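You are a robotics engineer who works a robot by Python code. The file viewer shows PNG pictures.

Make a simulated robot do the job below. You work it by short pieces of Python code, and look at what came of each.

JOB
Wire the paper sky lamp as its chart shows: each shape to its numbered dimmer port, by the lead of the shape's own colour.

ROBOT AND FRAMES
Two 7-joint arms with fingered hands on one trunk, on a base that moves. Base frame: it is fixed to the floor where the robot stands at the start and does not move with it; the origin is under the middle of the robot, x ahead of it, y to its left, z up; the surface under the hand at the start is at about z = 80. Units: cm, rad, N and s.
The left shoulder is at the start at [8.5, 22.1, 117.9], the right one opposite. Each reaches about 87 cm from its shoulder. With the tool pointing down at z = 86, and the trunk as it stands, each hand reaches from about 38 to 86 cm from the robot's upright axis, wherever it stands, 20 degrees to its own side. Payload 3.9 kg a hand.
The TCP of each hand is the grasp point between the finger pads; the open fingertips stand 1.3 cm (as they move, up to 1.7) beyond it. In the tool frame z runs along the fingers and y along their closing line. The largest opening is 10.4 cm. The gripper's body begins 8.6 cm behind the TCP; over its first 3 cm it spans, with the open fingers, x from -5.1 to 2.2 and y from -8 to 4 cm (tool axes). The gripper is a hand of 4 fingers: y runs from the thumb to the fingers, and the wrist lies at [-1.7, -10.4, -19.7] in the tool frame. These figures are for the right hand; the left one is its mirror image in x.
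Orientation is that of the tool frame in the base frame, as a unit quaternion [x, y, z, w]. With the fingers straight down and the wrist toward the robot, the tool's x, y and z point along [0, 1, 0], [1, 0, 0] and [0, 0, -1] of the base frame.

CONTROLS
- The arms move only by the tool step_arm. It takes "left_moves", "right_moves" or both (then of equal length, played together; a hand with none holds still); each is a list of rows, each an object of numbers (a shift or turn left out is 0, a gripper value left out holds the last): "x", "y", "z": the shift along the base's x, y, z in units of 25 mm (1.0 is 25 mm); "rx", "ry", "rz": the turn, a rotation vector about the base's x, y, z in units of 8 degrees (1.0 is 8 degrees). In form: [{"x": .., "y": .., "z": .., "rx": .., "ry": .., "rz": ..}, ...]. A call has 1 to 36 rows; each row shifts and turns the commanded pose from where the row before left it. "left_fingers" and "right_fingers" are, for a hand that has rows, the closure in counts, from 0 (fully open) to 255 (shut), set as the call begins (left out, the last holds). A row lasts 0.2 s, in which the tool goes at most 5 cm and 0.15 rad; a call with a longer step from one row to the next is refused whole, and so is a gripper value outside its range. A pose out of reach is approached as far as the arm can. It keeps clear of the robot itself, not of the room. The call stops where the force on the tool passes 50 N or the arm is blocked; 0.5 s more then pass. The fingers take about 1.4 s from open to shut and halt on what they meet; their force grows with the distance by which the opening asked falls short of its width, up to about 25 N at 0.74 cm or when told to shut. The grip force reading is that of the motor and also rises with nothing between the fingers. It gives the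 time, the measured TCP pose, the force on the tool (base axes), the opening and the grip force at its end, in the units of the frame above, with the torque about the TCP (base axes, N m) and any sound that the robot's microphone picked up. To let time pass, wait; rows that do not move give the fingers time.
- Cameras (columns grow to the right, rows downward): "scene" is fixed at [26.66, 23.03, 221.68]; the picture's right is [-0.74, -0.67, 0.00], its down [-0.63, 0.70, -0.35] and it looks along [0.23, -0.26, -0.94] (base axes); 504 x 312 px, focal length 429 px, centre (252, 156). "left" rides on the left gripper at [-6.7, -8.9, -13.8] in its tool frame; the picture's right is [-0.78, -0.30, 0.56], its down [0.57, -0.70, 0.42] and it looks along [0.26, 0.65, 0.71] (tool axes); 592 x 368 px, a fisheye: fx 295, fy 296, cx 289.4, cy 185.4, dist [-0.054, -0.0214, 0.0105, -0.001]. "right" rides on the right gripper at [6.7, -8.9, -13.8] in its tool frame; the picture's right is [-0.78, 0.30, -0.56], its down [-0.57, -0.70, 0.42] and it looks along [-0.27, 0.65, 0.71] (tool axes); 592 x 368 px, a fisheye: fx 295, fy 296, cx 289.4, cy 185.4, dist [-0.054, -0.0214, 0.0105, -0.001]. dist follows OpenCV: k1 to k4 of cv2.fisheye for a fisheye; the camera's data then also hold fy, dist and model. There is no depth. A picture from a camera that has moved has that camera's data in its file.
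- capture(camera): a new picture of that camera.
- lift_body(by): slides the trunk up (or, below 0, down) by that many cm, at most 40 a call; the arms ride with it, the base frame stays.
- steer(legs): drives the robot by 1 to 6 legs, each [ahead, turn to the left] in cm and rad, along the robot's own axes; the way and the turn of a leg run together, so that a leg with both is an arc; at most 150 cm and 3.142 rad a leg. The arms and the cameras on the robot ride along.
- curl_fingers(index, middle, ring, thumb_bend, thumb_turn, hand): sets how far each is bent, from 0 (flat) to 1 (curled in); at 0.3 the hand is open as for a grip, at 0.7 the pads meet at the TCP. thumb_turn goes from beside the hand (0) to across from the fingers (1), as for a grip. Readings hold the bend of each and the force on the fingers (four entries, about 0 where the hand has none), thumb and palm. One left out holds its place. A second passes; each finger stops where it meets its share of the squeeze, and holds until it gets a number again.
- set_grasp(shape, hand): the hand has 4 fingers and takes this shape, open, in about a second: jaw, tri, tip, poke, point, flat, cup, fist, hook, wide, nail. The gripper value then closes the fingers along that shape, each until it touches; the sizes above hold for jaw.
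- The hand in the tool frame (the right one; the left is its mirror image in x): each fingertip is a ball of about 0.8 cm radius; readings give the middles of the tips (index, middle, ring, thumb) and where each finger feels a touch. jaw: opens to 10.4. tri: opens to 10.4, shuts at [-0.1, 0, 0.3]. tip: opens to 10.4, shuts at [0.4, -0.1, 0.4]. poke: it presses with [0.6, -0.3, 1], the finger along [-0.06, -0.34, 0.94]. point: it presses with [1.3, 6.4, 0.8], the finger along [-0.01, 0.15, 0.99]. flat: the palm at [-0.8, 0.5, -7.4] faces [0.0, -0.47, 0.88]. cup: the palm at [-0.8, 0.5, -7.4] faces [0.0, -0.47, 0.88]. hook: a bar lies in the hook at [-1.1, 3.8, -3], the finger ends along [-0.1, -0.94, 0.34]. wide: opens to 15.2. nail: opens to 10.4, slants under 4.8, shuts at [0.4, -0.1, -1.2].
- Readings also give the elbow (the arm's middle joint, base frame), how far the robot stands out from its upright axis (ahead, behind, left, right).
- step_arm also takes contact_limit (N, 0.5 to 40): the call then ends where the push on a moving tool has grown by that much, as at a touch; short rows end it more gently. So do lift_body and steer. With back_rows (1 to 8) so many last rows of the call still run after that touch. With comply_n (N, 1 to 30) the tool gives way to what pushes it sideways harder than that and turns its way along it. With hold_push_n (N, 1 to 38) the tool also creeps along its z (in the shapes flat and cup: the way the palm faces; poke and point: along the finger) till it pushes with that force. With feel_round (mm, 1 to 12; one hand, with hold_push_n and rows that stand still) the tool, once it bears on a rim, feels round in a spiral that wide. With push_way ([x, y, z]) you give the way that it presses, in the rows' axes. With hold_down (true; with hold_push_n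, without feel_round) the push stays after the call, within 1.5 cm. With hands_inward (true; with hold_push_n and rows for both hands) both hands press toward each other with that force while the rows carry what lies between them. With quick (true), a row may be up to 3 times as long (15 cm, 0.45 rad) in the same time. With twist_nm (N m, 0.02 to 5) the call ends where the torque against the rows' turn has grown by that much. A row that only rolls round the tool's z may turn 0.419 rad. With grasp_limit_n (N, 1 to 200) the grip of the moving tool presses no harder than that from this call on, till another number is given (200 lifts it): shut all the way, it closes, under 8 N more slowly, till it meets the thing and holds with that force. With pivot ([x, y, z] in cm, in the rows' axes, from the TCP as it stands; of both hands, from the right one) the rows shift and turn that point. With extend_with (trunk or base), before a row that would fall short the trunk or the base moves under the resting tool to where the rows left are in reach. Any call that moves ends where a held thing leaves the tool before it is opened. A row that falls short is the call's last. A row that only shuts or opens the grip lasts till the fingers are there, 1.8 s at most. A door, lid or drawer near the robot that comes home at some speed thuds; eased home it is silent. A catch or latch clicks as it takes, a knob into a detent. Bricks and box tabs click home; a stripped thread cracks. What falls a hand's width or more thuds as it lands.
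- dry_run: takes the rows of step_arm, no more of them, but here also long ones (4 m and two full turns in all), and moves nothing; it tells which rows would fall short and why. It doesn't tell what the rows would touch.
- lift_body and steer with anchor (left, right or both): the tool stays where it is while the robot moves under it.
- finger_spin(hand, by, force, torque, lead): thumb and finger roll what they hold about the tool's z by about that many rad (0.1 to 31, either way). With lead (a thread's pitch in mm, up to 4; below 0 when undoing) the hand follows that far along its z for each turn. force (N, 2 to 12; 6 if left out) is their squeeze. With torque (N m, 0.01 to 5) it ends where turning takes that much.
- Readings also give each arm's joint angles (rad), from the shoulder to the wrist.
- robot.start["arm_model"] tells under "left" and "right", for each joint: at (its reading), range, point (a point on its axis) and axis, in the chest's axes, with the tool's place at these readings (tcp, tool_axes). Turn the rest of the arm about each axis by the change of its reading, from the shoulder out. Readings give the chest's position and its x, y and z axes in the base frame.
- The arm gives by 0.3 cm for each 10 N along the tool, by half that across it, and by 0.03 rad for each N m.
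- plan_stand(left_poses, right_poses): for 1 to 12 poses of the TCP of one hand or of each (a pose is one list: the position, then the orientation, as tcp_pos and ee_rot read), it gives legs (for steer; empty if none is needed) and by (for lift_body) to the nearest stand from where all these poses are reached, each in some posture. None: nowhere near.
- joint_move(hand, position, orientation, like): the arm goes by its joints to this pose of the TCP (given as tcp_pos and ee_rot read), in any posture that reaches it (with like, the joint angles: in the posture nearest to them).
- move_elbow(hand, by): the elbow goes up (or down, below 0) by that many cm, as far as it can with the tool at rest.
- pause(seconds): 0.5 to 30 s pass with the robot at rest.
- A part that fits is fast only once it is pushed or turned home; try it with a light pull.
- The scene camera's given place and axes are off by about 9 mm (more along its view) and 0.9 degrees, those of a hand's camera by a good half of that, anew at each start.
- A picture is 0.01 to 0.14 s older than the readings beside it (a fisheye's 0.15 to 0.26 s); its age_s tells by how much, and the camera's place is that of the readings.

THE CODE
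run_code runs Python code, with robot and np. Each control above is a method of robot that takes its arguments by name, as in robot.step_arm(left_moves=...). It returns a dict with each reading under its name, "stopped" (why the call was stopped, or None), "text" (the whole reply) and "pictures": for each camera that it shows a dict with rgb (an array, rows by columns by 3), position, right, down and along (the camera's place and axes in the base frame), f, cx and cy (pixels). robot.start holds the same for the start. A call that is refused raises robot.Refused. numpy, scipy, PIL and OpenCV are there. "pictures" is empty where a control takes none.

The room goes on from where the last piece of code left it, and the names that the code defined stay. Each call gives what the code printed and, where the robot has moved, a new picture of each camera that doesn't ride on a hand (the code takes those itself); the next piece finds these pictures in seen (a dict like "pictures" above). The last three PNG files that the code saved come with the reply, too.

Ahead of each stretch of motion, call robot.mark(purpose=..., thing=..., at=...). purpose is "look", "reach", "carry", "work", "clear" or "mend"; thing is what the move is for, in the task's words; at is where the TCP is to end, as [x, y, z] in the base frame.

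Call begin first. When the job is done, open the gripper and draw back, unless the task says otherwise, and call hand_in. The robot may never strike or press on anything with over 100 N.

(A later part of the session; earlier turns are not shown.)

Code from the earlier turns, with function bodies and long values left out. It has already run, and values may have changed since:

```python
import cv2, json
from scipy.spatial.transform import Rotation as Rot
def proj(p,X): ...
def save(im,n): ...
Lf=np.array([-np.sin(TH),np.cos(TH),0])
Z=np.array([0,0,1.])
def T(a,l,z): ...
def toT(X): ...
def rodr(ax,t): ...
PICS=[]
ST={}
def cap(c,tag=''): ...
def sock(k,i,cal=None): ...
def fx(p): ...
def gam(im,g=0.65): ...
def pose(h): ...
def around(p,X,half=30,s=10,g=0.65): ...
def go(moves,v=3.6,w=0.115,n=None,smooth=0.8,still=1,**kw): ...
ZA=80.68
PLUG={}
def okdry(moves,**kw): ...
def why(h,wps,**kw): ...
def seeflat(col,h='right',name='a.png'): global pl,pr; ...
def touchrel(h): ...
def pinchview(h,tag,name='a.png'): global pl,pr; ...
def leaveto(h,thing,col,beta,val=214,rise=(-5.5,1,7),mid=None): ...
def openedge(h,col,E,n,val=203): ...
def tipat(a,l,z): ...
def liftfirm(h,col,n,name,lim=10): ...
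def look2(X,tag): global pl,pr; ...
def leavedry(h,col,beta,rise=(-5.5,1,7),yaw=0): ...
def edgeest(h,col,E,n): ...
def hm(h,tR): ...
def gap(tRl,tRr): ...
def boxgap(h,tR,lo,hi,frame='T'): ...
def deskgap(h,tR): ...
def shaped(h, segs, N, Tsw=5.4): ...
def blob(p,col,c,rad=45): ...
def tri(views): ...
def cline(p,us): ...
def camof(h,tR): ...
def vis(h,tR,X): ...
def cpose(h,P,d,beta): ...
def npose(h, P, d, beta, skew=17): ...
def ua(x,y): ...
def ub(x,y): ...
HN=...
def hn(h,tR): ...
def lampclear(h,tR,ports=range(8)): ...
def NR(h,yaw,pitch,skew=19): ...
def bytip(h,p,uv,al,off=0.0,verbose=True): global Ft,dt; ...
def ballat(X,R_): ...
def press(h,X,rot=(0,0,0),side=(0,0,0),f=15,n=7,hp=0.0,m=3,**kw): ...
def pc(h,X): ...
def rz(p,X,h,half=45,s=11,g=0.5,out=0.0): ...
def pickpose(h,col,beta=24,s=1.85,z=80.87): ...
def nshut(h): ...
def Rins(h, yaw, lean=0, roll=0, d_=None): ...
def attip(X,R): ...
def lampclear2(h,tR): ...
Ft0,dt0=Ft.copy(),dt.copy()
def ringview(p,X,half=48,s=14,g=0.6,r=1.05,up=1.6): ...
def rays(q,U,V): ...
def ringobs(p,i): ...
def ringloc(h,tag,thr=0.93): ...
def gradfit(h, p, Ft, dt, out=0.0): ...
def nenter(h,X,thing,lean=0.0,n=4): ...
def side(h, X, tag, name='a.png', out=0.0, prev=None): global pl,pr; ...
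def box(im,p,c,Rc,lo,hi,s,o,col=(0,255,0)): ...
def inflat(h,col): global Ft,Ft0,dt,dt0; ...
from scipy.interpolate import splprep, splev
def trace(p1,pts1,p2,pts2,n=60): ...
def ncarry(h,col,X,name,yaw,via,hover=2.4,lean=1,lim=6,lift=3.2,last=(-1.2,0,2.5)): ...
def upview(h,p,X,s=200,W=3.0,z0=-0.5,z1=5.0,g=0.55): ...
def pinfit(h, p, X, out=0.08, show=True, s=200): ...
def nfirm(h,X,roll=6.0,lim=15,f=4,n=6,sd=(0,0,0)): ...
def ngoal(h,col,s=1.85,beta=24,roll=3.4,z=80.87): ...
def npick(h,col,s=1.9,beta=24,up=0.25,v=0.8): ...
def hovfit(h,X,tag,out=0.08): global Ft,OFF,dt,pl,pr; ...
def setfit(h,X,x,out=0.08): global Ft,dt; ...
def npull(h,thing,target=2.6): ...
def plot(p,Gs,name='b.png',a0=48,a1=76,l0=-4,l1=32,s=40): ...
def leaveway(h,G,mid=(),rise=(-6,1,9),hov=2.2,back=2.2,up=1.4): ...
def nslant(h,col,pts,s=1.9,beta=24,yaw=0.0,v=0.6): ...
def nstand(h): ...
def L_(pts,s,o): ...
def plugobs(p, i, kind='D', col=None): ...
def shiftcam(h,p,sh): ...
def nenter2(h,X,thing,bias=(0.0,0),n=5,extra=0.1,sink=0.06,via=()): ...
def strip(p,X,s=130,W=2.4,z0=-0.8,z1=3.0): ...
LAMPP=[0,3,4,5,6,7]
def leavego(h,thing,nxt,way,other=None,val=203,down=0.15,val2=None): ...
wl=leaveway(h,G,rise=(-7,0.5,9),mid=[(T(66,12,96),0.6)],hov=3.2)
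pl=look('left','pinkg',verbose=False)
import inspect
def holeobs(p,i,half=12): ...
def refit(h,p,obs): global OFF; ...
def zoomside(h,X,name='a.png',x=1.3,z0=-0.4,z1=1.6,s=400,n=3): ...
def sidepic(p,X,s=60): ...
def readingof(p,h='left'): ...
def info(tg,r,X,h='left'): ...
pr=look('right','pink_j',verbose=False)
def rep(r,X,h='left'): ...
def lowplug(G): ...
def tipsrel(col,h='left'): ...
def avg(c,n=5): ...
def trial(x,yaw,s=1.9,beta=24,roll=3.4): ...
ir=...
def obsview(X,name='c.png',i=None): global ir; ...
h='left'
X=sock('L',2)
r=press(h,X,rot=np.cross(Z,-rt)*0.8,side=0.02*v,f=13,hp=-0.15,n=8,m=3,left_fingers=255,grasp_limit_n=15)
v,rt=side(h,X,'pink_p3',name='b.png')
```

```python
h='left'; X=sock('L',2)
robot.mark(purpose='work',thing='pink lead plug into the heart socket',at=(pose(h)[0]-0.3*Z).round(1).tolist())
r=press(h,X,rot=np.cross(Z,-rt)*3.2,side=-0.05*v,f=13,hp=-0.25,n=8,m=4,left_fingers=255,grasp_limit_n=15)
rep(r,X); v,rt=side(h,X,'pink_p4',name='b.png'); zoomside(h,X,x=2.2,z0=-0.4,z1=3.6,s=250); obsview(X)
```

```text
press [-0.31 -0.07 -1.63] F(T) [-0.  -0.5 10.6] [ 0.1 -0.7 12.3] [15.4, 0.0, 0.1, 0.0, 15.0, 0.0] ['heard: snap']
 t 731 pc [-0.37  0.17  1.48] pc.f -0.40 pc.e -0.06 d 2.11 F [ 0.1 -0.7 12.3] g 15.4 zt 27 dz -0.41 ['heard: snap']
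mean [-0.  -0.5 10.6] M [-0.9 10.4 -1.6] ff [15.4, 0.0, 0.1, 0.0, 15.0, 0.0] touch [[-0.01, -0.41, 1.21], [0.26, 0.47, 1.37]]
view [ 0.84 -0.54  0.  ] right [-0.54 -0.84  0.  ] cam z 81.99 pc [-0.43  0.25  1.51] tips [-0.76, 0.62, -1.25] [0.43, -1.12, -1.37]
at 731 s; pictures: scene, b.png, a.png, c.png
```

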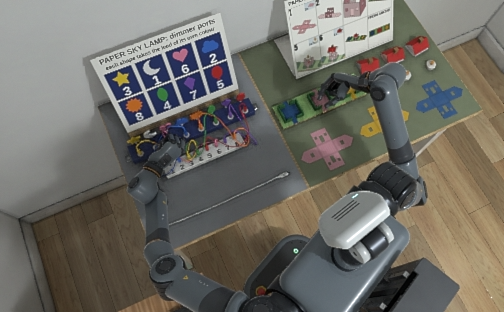

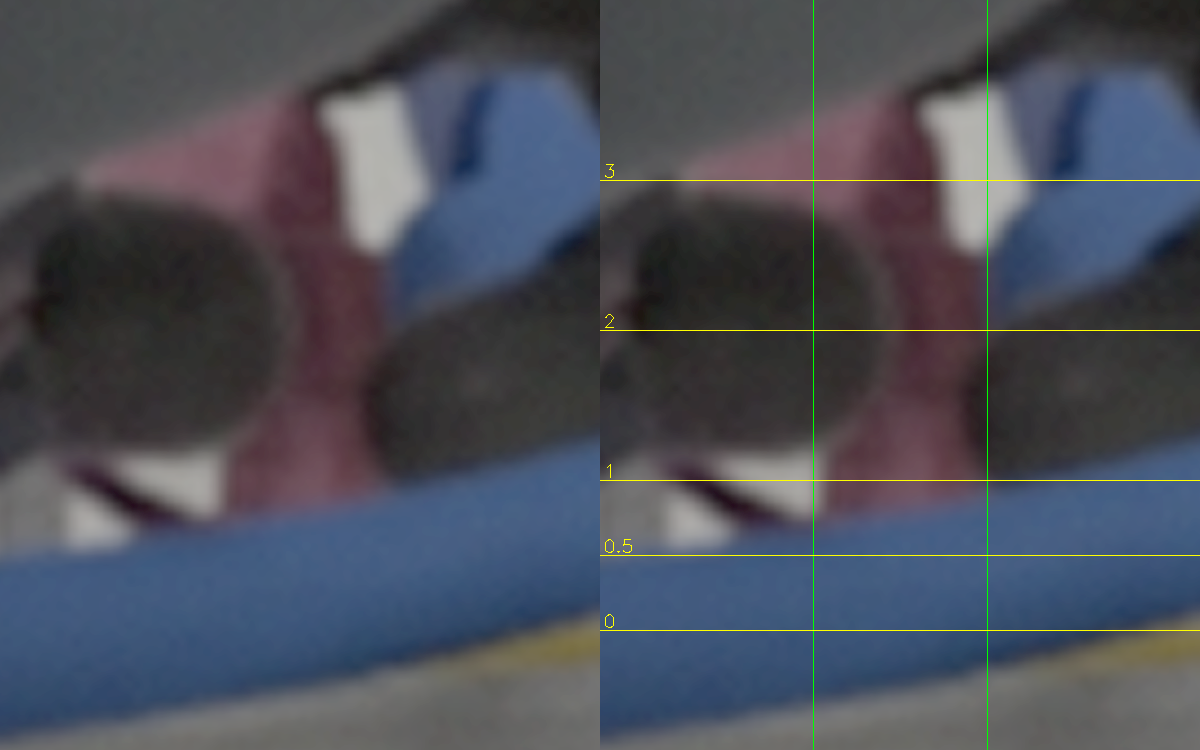

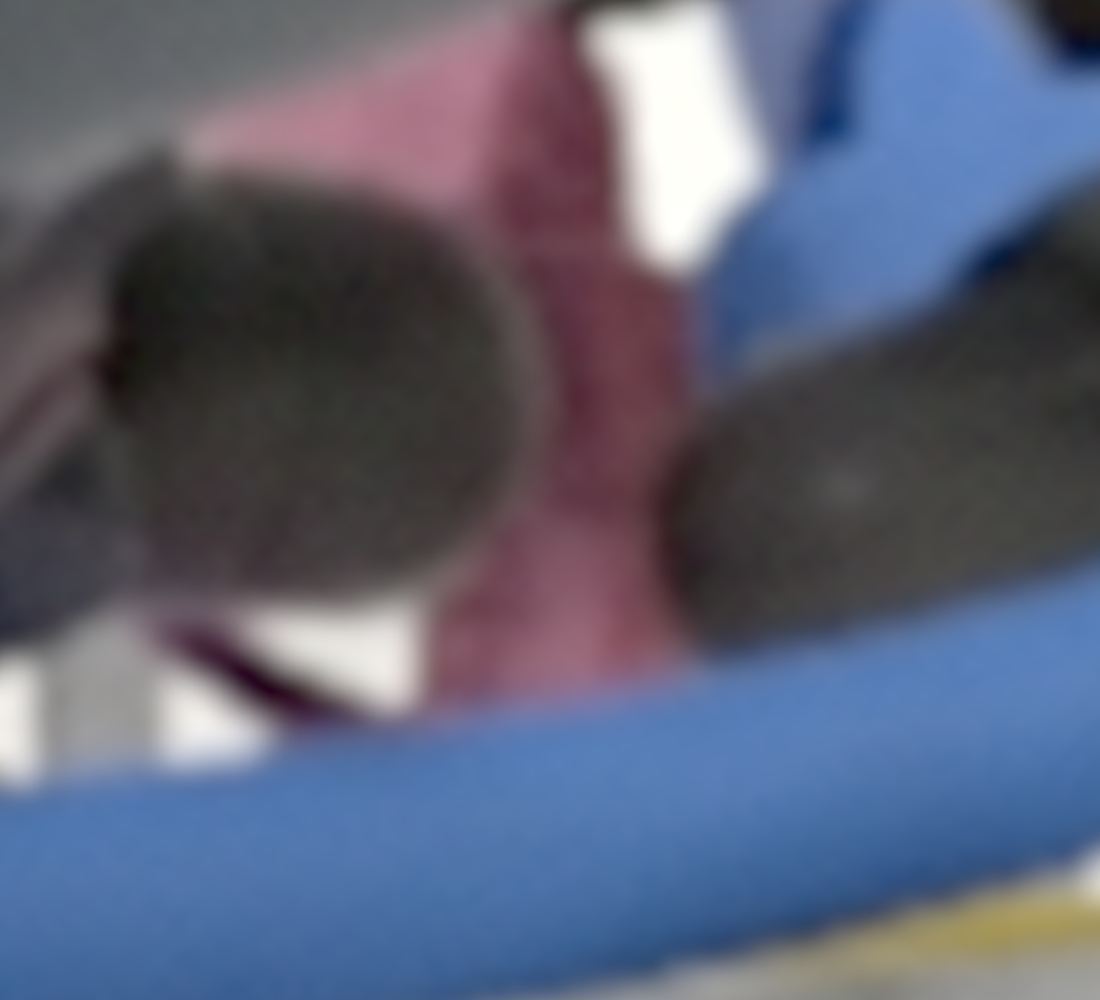

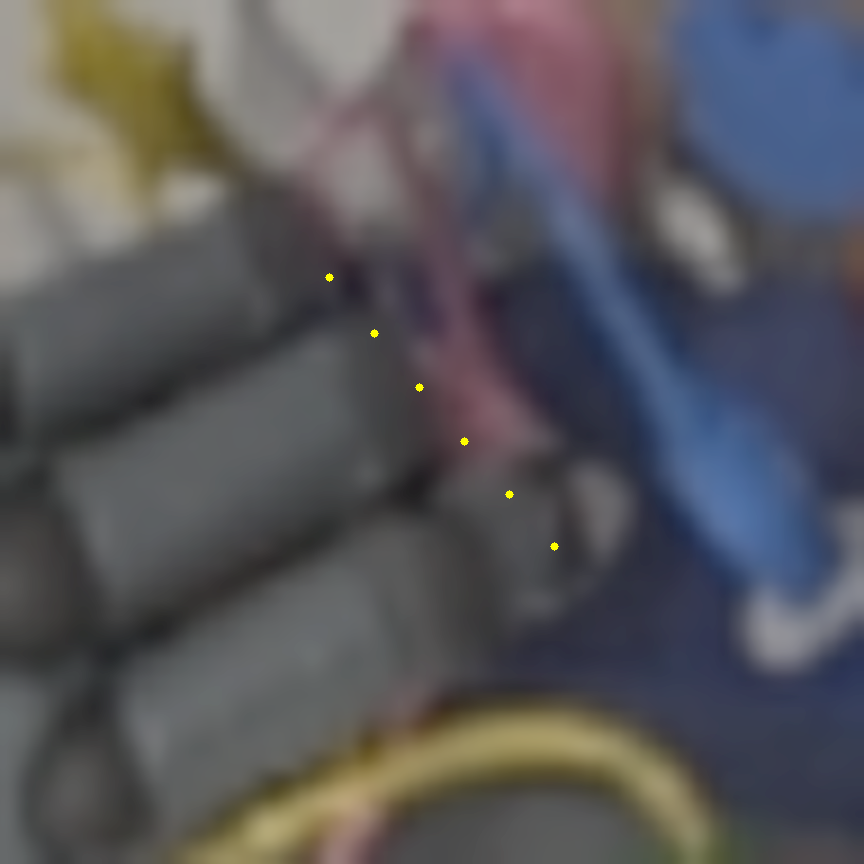

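```python
h='left'; X=sock('L',2)
F=npull(h,'pink lead plug in the heart socket'); v,rt=side(h,X,'pink_q',name='b.png'); LAMPP.append(2) if 2 not in LAMPP else None
save(cv2.resize(gam(pl['rgb']),None,fx=2.4,fy=2.4,interpolation=cv2.INTER_CUBIC),'a.png')
s_=avg('scene',4); save(cv2.resize(gam(s_,0.7)[115:245,115:305],None,fx=7,fy=7,interpolation=cv2.INTER_LANCZOS4),'c.png'); print(PLUG.keys(), {k:(toT(c).round(2),toT(d).round(2)) for k,(c,d) in PLUG.items() if 'wh' in k})
```

```text
up 0.79 [-0.6 -0.7  0.7] now [-0.3 -0.6  1.1] z 84.66 []
up 0.98 [-0.5 -0.2 -1.5] now [-1.4  0.  -2.6] z 84.56 []
up 1.05 [-0.7 -0.3 -2.8] now [-0.6 -0.3 -2.8] z 84.57 []
view [ 0.84 -0.54  0.  ] right [-0.54 -0.84  0.  ] cam z 82.28 pc [-0.46  0.33  1.56] tips [-0.82, 0.57, -1.13] [0.17, -1.21, -1.26]
dict_keys(['purple', 'blue', 'white', 'yellow', 'green', 'pink', 'red', 'orange']) {'white': (array([52.  ,  1.48, 80.68]), array([-0.06, -1.  ,  0.  ]))}
at 735 s; pictures: scene, b.png, a.png, c.png
```

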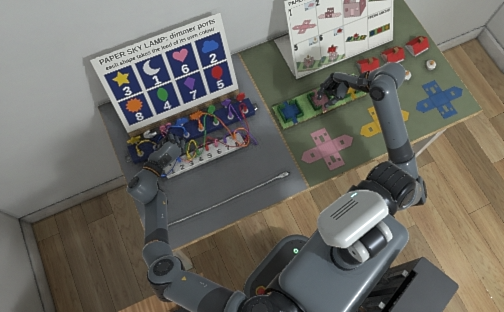

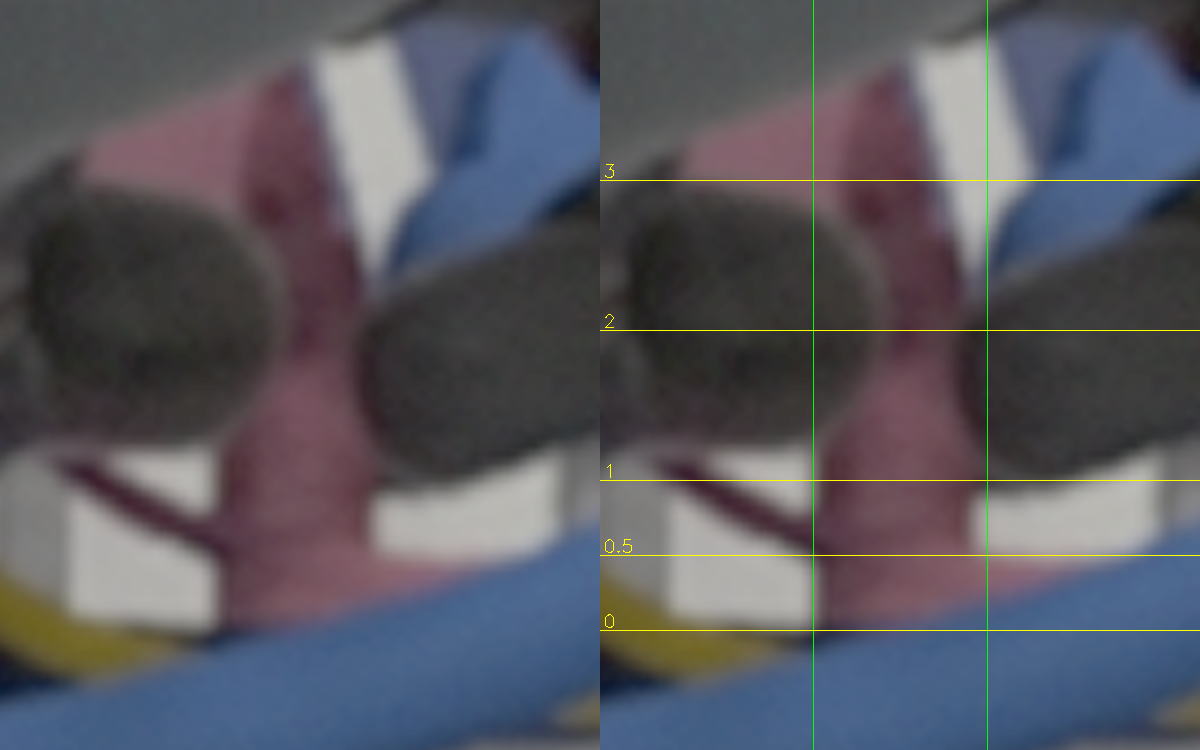

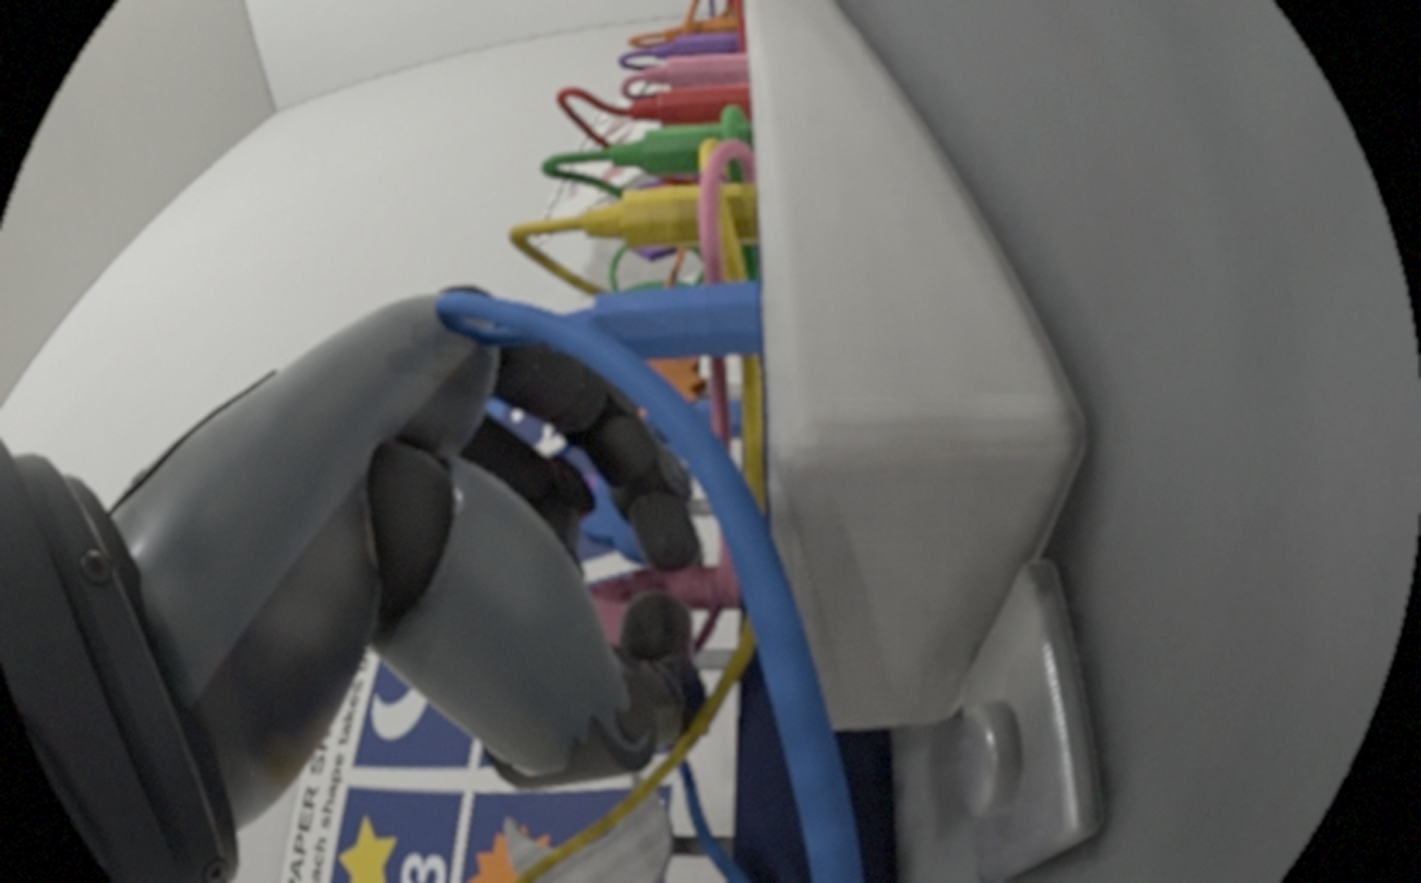

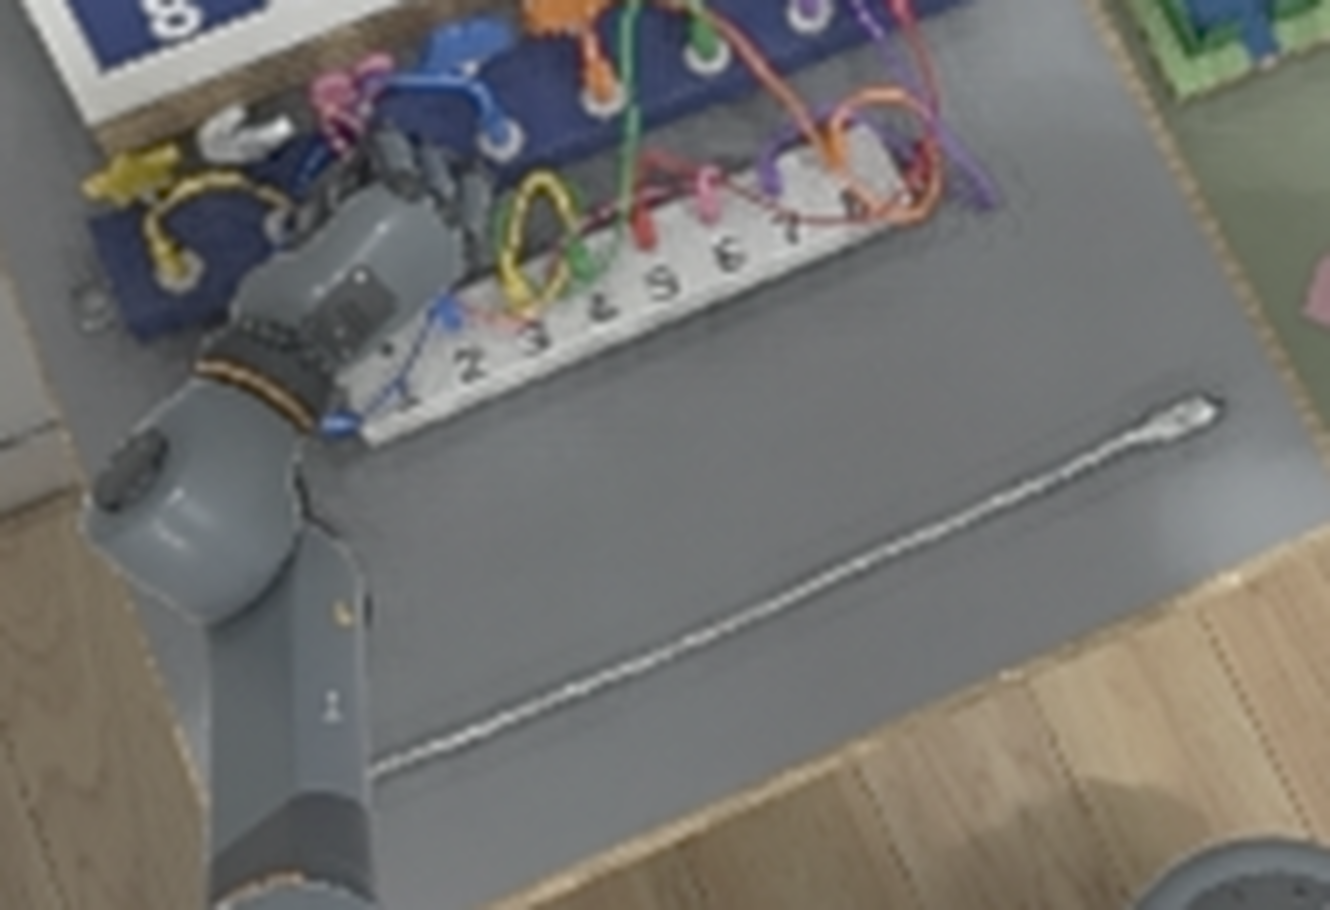

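```python
FtL,dtL=Ft0.copy(),dt0.copy(); Ft,dt=FtL.copy(),dtL.copy()
def clr(h,G,ports):
    P=hn(h,G); o=lampclear(h,G,ports); l2=lampclear2(h,G); return o[1],'shapes',o[3],'cam',o[5],'lamp',l2[7],'box',l2[9]
X=sock('D',0)
print('LEFT at port 1')
for yaw in (0,-15,-25,-35,-45,-60):
    G=attip(X-1.05*Z,Rins('left',yaw,3)); print(yaw,clr('left',G,range(1,8)),'low',(hn('left',G)[:,2]-HN[:,3]).min().round(1))
X=sock('L',1)
print('LEFT at moon')
for yaw in (5,-5,-12,-20):
    G=attip(X-1.05*Z,Rins('left',yaw,3)); print(yaw,clr('left',G,range(1,8)),'with port1',lampclear('left',G,[0])[1])
Ft,dt=FtL*[-1,1,1],dtL*[-1,1,1]
print('RIGHT at moon')
for yaw in (20,10,0,-10,-20):
    G=attip(X-1.05*Z,Rins('right',yaw,3)); print(yaw,clr('right',G,range(1,8)),'with port1',lampclear('right',G,[0])[1])
X=sock('D',0); print('RIGHT at port 1')
for yaw in (50,40,20,0,-20,-35):
    G=attip(X-1.05*Z,Rins('right',yaw,4)); print(yaw,clr('right',G,range(1,8)))
Ft,dt=FtL.copy(),dtL.copy()
```

```text
LEFT at port 1
0 ((-0.7, 2, 1), 'shapes', (9.6, 10), 'cam', [56.0, 41.7, 82.2], 'lamp', (6.9, 2, 0), 'box', 1.0) low 80.2
-15 ((0.1, 2, 1), 'shapes', (9.4, 12), 'cam', [58.2, 45.4, 82.2], 'lamp', (7.2, 2, 0), 'box', 1.0) low 80.2
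-25 ((0.6, 2, 1), 'shapes', (9.2, 12), 'cam', [60.2, 47.5, 82.2], 'lamp', (7.3, 0, 13), 'box', 1.0) low 80.2
-35 ((1.1, 2, 1), 'shapes', (8.8, 13), 'cam', [62.5, 49.2, 82.2], 'lamp', (6.8, 0, 14), 'box', 1.0) low 80.2
-45 ((1.5, 2, 0), 'shapes', (8.2, 13), 'cam', [65.0, 50.6, 82.2], 'lamp', (5.8, 0, 14), 'box', 1.0) low 80.2
-60 ((1.8, 2, 0), 'shapes', (4.8, 18), 'cam', [69.2, 51.6, 82.2], 'lamp', (4.5, 0, 14), 'box', 1.0) low 80.2
LEFT at moon
5 ((1.9, 2, 3), 'shapes', (1.8, 10), 'cam', [63.4, 42.4, 83.0], 'lamp', (0.4, 2, 2), 'box', 3.7) with port1 (1.4, 1, 16)
-5 ((2.0, 2, 3), 'shapes', (1.8, 12), 'cam', [64.5, 45.1, 83.0], 'lamp', (1.1, 0, 13), 'box', 4.3) with port1 (1.6, 1, 3)
-12 ((2.4, 2, 3), 'shapes', (1.7, 12), 'cam', [65.5, 46.8, 83.0], 'lamp', (0.8, 0, 13), 'box', 4.5) with port1 (1.2, 1, 3)
-20 ((3.0, 2, 2), 'shapes', (1.5, 12), 'cam', [67.0, 48.5, 83.0], 'lamp', (0.2, 0, 14), 'box', 4.2) with port1 (1.2, 1, 3)
RIGHT at moon
20 ((1.2, 2, 16), 'shapes', (1.5, 12), 'cam', [67.0, 26.2, 83.0], 'lamp', (0.1, 2, 14), 'box', -1.1) with port1 (1.2, 1, 16)
10 ((0.6, 2, 15), 'shapes', (1.7, 12), 'cam', [65.2, 28.4, 83.0], 'lamp', (0.9, 2, 13), 'box', 0.5) with port1 (0.9, 1, 16)
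0 ((0.7, 2, 15), 'shapes', (1.9, 0), 'cam', [63.9, 30.9, 83.0], 'lamp', (1.0, 0, 2), 'box', 1.8) with port1 (0.5, 1, 15)
-10 ((1.3, 2, 15), 'shapes', (1.7, 10), 'cam', [63.0, 33.7, 83.0], 'lamp', (0.1, 0, 2), 'box', 2.7) with port1 (-0.2, 1, 15)
-20 ((2.2, 2, 14), 'shapes', (1.3, 1), 'cam', [62.6, 36.5, 83.0], 'lamp', (-0.8, 0, 2), 'box', 2.5) with port1 (-0.2, 1, 15)
RIGHT at port 1
50 ((-0.5, 3, 15), 'shapes', (7.9, 13), 'cam', [66.4, 19.6, 82.5], 'lamp', (4.7, 2, 13), 'box', -0.8)
40 ((-0.7, 3, 14), 'shapes', (8.4, 13), 'cam', [63.7, 20.7, 82.5], 'lamp', (5.2, 2, 13), 'box', 1.0)
20 ((-1.0, 2, 13), 'shapes', (9.3, 12), 'cam', [59.2, 24.1, 82.5], 'lamp', (6.3, 2, 13), 'box', 1.0)
0 ((-0.2, 2, 13), 'shapes', (9.5, 10), 'cam', [56.1, 28.9, 82.5], 'lamp', (6.8, 2, 12), 'box', 1.0)
-20 ((0.9, 2, 13), 'shapes', (9.0, 10), 'cam', [54.8, 34.5, 82.5], 'lamp', (6.8, 0, 2), 'box', 1.0)
-35 ((1.2, 2, 12), 'shapes', (8.3, 2), 'cam', [55.1, 38.7, 82.5], 'lamp', (5.5, 0, 2), 'box', 1.0)
at 735 s; pictures: none, as the robot has not moved
```

```python
h='left'; t,R=pose(h)
PLUG['whiteL']=(T(51.9,45.8,ZA),Lf.copy())
GL=ngoal(h,'whiteL',1.95,23.5)
for sgn in (-1,1):
    way=[(t+T(-6,0,9),R)]
    for k,yw in enumerate((0,45,90,135,180)):
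        PLUG['tmp']=(T(58-1.5*k,41+1.2*k,ZA),rodr(Z,np.radians(sgn*yw))@-Lf); g=ngoal(h,'tmp',1.95,23.5); way.append((g[0]+(14-2.5*k)*Z,g[1]))
    way.append(GL); del PLUG['tmp']
    print(sgn,why(h,way,v=4.5,w=0.145))
G=pickpose(h,'white',beta=23,s=1.95); wl=leaveway(h,G,rise=(-7,1.0,8),mid=[(T(61,22,96),0.6)])
for w in wl: print(toT(w[0]).round(1),'low',(hn(h,w)[:,2]-HN[:,3]).min().round(1),lampclear2(h,w)[1],lampclear2(h,w)[7])
print(okdry({h:wl}))
```

```text
Traceback (most recent call last):
  File "code378", line 9, in <module>
    print(sgn,why(h,way,v=4.5,w=0.145))
              ~~~^^^^^^^^^^^^^^^^^^^^^
  File "code95", line 3, in why
    a=mkrows({h:wps},**kw); r=robot.dry_run(**a); return len(a[h+'_moves']),r['text'].split('\n')[0][:330]
                              ~~~~~~~~~~~~~^^^^^
Refused: the rows must be a list of 1 to 36 entries
at 735 s; pictures: none, as the robot has not moved
```

```python
for sgn in (-1,1):
    way=[(t+T(-6,0,9),R)]
    for k,yw in enumerate((0,45,90,135,180)):
        PLUG['tmp']=(T(58-1.5*k,41+1.2*k,ZA),rodr(Z,np.radians(sgn*yw))@-Lf); g=ngoal(h,'tmp',1.95,23.5); way.append((g[0]+(14-2.5*k)*Z,g[1]))
    way.append(GL); del PLUG['tmp']
    print(sgn,why(h,way,n=34))
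print(robot.plan_stand(left_poses=[list(GL[0].round(2))+list(Rot.from_matrix(GL[1]).as_quat().round(4))])['text'][:300] if True else '')
G=pickpose(h,'white',beta=23,s=1.95); wl=leaveway(h,G,rise=(-7,1.0,8),mid=[(T(61,22,96),0.6)])
for w in wl: print(toT(w[0]).round(1),'low',(hn(h,w)[:,2]-HN[:,3]).min().round(1),lampclear2(h,w)[1],lampclear2(h,w)[7])
print(okdry({h:wl}))
```

```text
-1 (34, 'every row is in reach')
1 (34, 'left hand would fall short: row 26, 27, 28, 29, 30, 31, 32, 33, 34 (row 26: joint 6, 7 at its end (1 is at the shoulder); short by 0.4 cm and 0.14 rad; another posture of the arm reaches the last pose; with extend_with the robot looks for a place from which the rows are in reach)')
legs: []
by: -10.0
[77.8 32.1 87. ] low 82.7 (2.0, 1, 14) (1.7, 2, 0)
[72.7 32.6 92.6] low 89.9 (5.7, 1, 13) (8.9, 2, 0)
[61. 22. 96.] low 95.9 (9, 0, 0) (9, 0, 0)
[51.6  3.1 87.7] low 88.3 (9, 0, 0) (9, 0, 0)
[52.1  2.1 81.7] low 82.3 (9, 0, 0) (9, 0, 0)
True
at 735 s; pictures: scene
```

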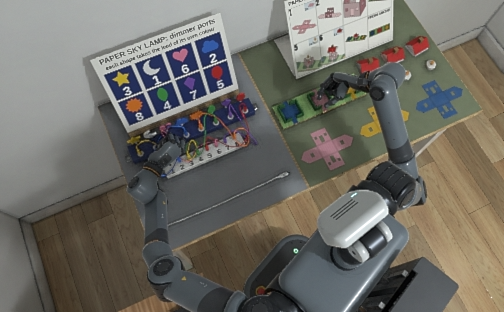

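```python
h='left'
r=leavego(h,'pink lead plug in the heart socket','white lead plug',wl,down=0.2,val=210)
seeflat('white','left'); tipsrel('white')
s_=avg('scene',4); save(cv2.resize(gam(s_,0.7)[115:200,115:225],None,fx=10,fy=10,interpolation=cv2.INTER_LANCZOS4),'b.png')
ir=avg('right',4); save(cv2.resize(gam(ir,0.65)[110:210,50:170],None,fx=9,fy=9,interpolation=cv2.INTER_LANCZOS4),'c.png')
```

```text
release 1.86 ('F', [-0.4, -0.2, -0.1], 'mean', None) ['stops so far: 1']
rows 22 5 ('F', [0.6, 0.3, -0.3], 'mean', [0.4, -0.0, -0.2]) ['stops so far: 1'] err [ 0.19 -0.03 -0.12]
white centre [52.21  1.77 80.68] dir [-0.066 -0.998  0.   ] cost -25.4
0 s 1.65 side 2.01 z 2.15
3 s 1.48 side -1.56 z 2.33
at 741 s; pictures: scene, a.png, b.png, c.png
```

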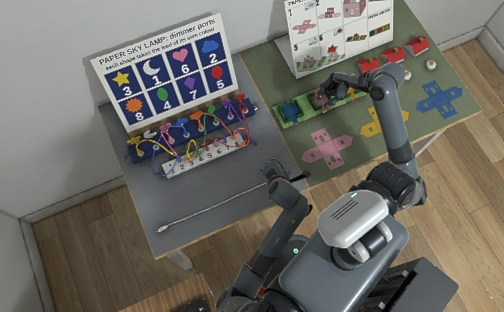

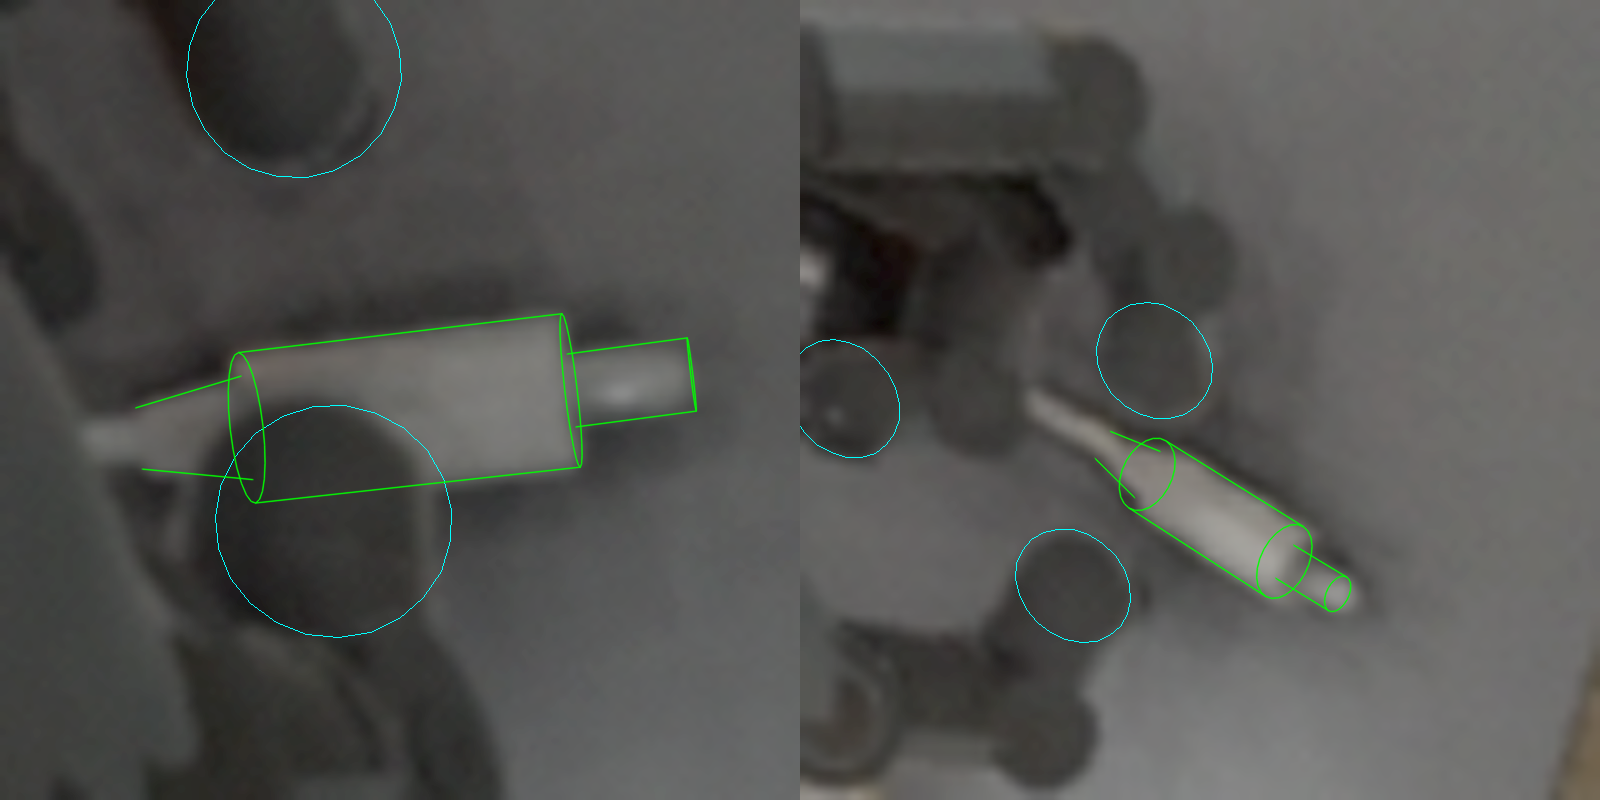

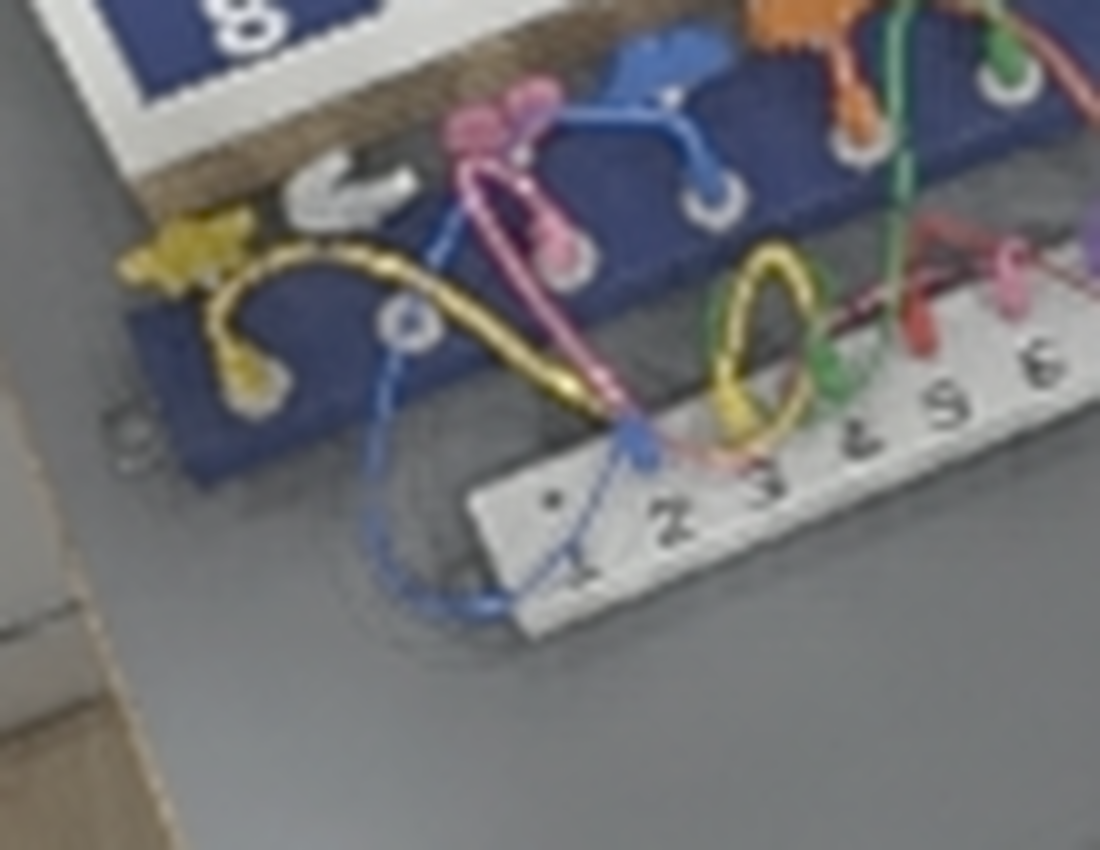

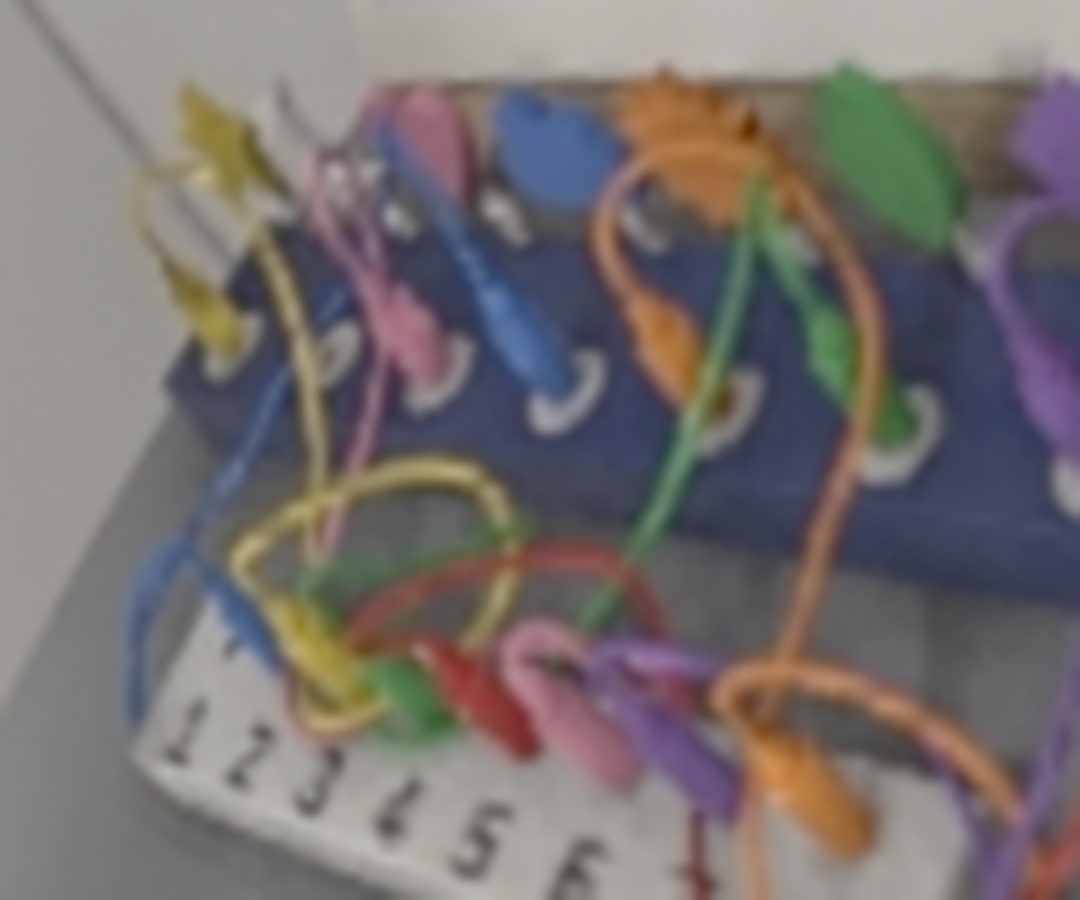

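```python
h='left'; c0,d0=PLUG['white']; G=trial(0,-3,1.97,23.5,roll=3.4); tp=np.array(ST[h+'_fingertips']); print('tips at goal',toT(G[0]+tp[[0,3]]@G[1].T).round(2))
way=[(G[0]+1.1*Z,G[1]),(G[0]+0.2*Z,G[1])]
robot.mark(purpose='reach',thing='white lead plug',at=G[0].round(1).tolist())
r=go({h:way},v=0.6,w=0.08,smooth=0.3,still=0)
r=nstand(h); seeflat('white','left'); tipsrel('white')
```

```text
0 -3 1.97 23.5 [(2, 10.3, [57.3, 3.5, 83.4]), (7, 10.9, [55.7, 6.9, 85.7]), (3, 11.5, [56.0, 5.0, 87.2])] (9, 0, 0)
tips at goal [[54.27  2.25 80.88]
 [50.71  2.53 80.85]]
left rows 5 err [-0.21  0.04  0.04] rot 0.003 w 1.86 ff [0.1, 0.0, 0.0, 0.1, 0.1, 0.1] F [-0.1, 0.0, 0.1]
   >> ['stops so far: 1']
stand [[54.26  2.08 80.98]
 [50.67  2.41 81.05]] ('F', [-0.4, -0.5, 2.9], 'mean', [-0.3, -0.1, 1.0]) [0.0, 0.0, 0.0, 0.0, 2.7, 0.1] [None, None, None, [0.31, -1.11, -0.52]]
white centre [52.13  1.58 80.68] dir [-0.073 -0.997  0.   ] cost -25.4
0 s 1.90 side 2.00 z 0.24
3 s 1.97 side -1.61 z 0.31
at 743 s; pictures: scene, a.png
```

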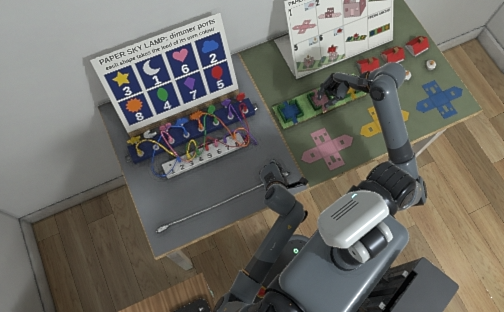

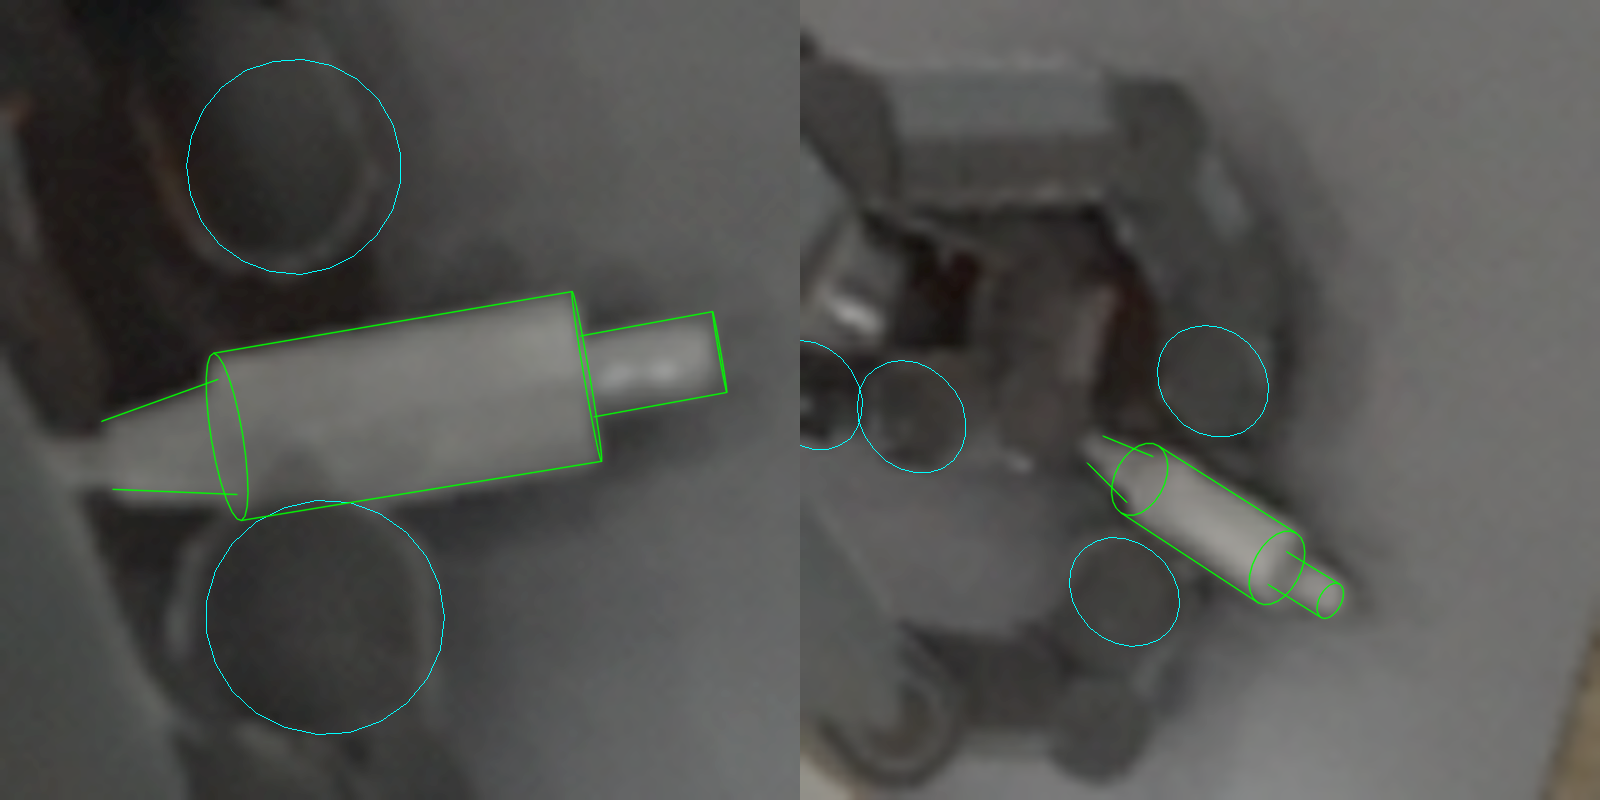

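```python
h='left'; robot.mark(purpose='reach',thing='white lead plug',at=pose(h)[0].round(1).tolist())
r=nshut(h); pinchview(h,'white_p'); inflat(h,'white')
ps=cap('scene','wm'); ps0=[p for p in PICS if p.get('cam')=='scene' and 'ext' in p]; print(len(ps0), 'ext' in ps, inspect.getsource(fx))
def poly(pts,o,s,n=120):
    pts=(np.array(pts,float)+0.5)/s-0.5+o; tck,_=splprep(pts.T,s=0,k=2); return np.array(splev(np.linspace(0,1,n),tck)).T
def epi(p1,U1,p2,U2):
    q1,q2=fx(p1),fx(p2); D1=rays(q1,*U1.T); D2=rays(q2,*U2.T); b=q2['position']-q1['position']; out=[]
    for i in range(len(U1)):
        N=np.cross(D1[i],D2); E=(N@b)/np.linalg.norm(N,axis=1); k=np.where(E[:-1]*E[1:]<=0)[0]
        out.append([toT(tri([(p1,U1[i]),(p2,U2[j])])[0]).round(1).tolist() for j in k])
    return out
print('ring check',(proj(fx(ps),sock('L',1))-[115,115]+0.5)*10,(proj(fx(pr),sock('L',1))-[50,110]+0.5)*9)
for nm,a,b in [('blue',[(500,150),(460,210),(430,270),(405,330),(385,400),(370,500),(385,570)],[(372,140),(362,230),(345,290),(290,370),(245,450),(200,520),(150,600),(135,700)]),
 ('yellow',[(215,320),(250,268),(320,248),(390,265),(450,300),(520,352),(590,400)],[(165,270),(138,210),(160,165),(205,175),(260,235),(300,340),(320,450),(318,560)]),
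 ('pink',[(525,185),(490,160),(468,185),(500,245),(550,320),(610,400)],[(385,280),(365,200),(335,160),(315,195),(350,265),(385,340),(370,440),(330,550)])]:
    U1=(np.array(a,float)+0.5)/10-0.5+[115,115]; print(nm,epi(ps,U1,pr,poly(b,[50,110],9)))
```

```text
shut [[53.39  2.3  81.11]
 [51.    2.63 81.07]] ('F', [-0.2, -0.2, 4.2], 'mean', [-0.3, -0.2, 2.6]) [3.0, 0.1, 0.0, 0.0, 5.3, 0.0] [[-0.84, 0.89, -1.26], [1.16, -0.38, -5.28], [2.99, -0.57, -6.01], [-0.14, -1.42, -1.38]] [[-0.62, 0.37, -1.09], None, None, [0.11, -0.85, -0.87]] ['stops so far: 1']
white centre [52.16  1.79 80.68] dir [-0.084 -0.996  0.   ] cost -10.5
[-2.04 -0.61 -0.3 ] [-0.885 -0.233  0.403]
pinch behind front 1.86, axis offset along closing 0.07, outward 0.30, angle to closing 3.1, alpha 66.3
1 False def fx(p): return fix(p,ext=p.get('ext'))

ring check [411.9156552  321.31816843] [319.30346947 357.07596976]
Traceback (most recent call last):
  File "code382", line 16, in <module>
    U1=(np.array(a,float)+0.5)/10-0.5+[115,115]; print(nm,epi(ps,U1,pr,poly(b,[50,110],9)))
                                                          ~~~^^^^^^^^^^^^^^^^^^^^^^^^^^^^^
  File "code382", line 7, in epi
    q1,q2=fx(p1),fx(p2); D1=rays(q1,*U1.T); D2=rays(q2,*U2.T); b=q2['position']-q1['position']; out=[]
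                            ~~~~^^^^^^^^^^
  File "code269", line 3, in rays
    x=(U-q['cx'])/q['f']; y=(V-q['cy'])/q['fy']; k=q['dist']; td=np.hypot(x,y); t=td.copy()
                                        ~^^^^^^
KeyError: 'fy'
at 745 s; pictures: scene, a.png
```

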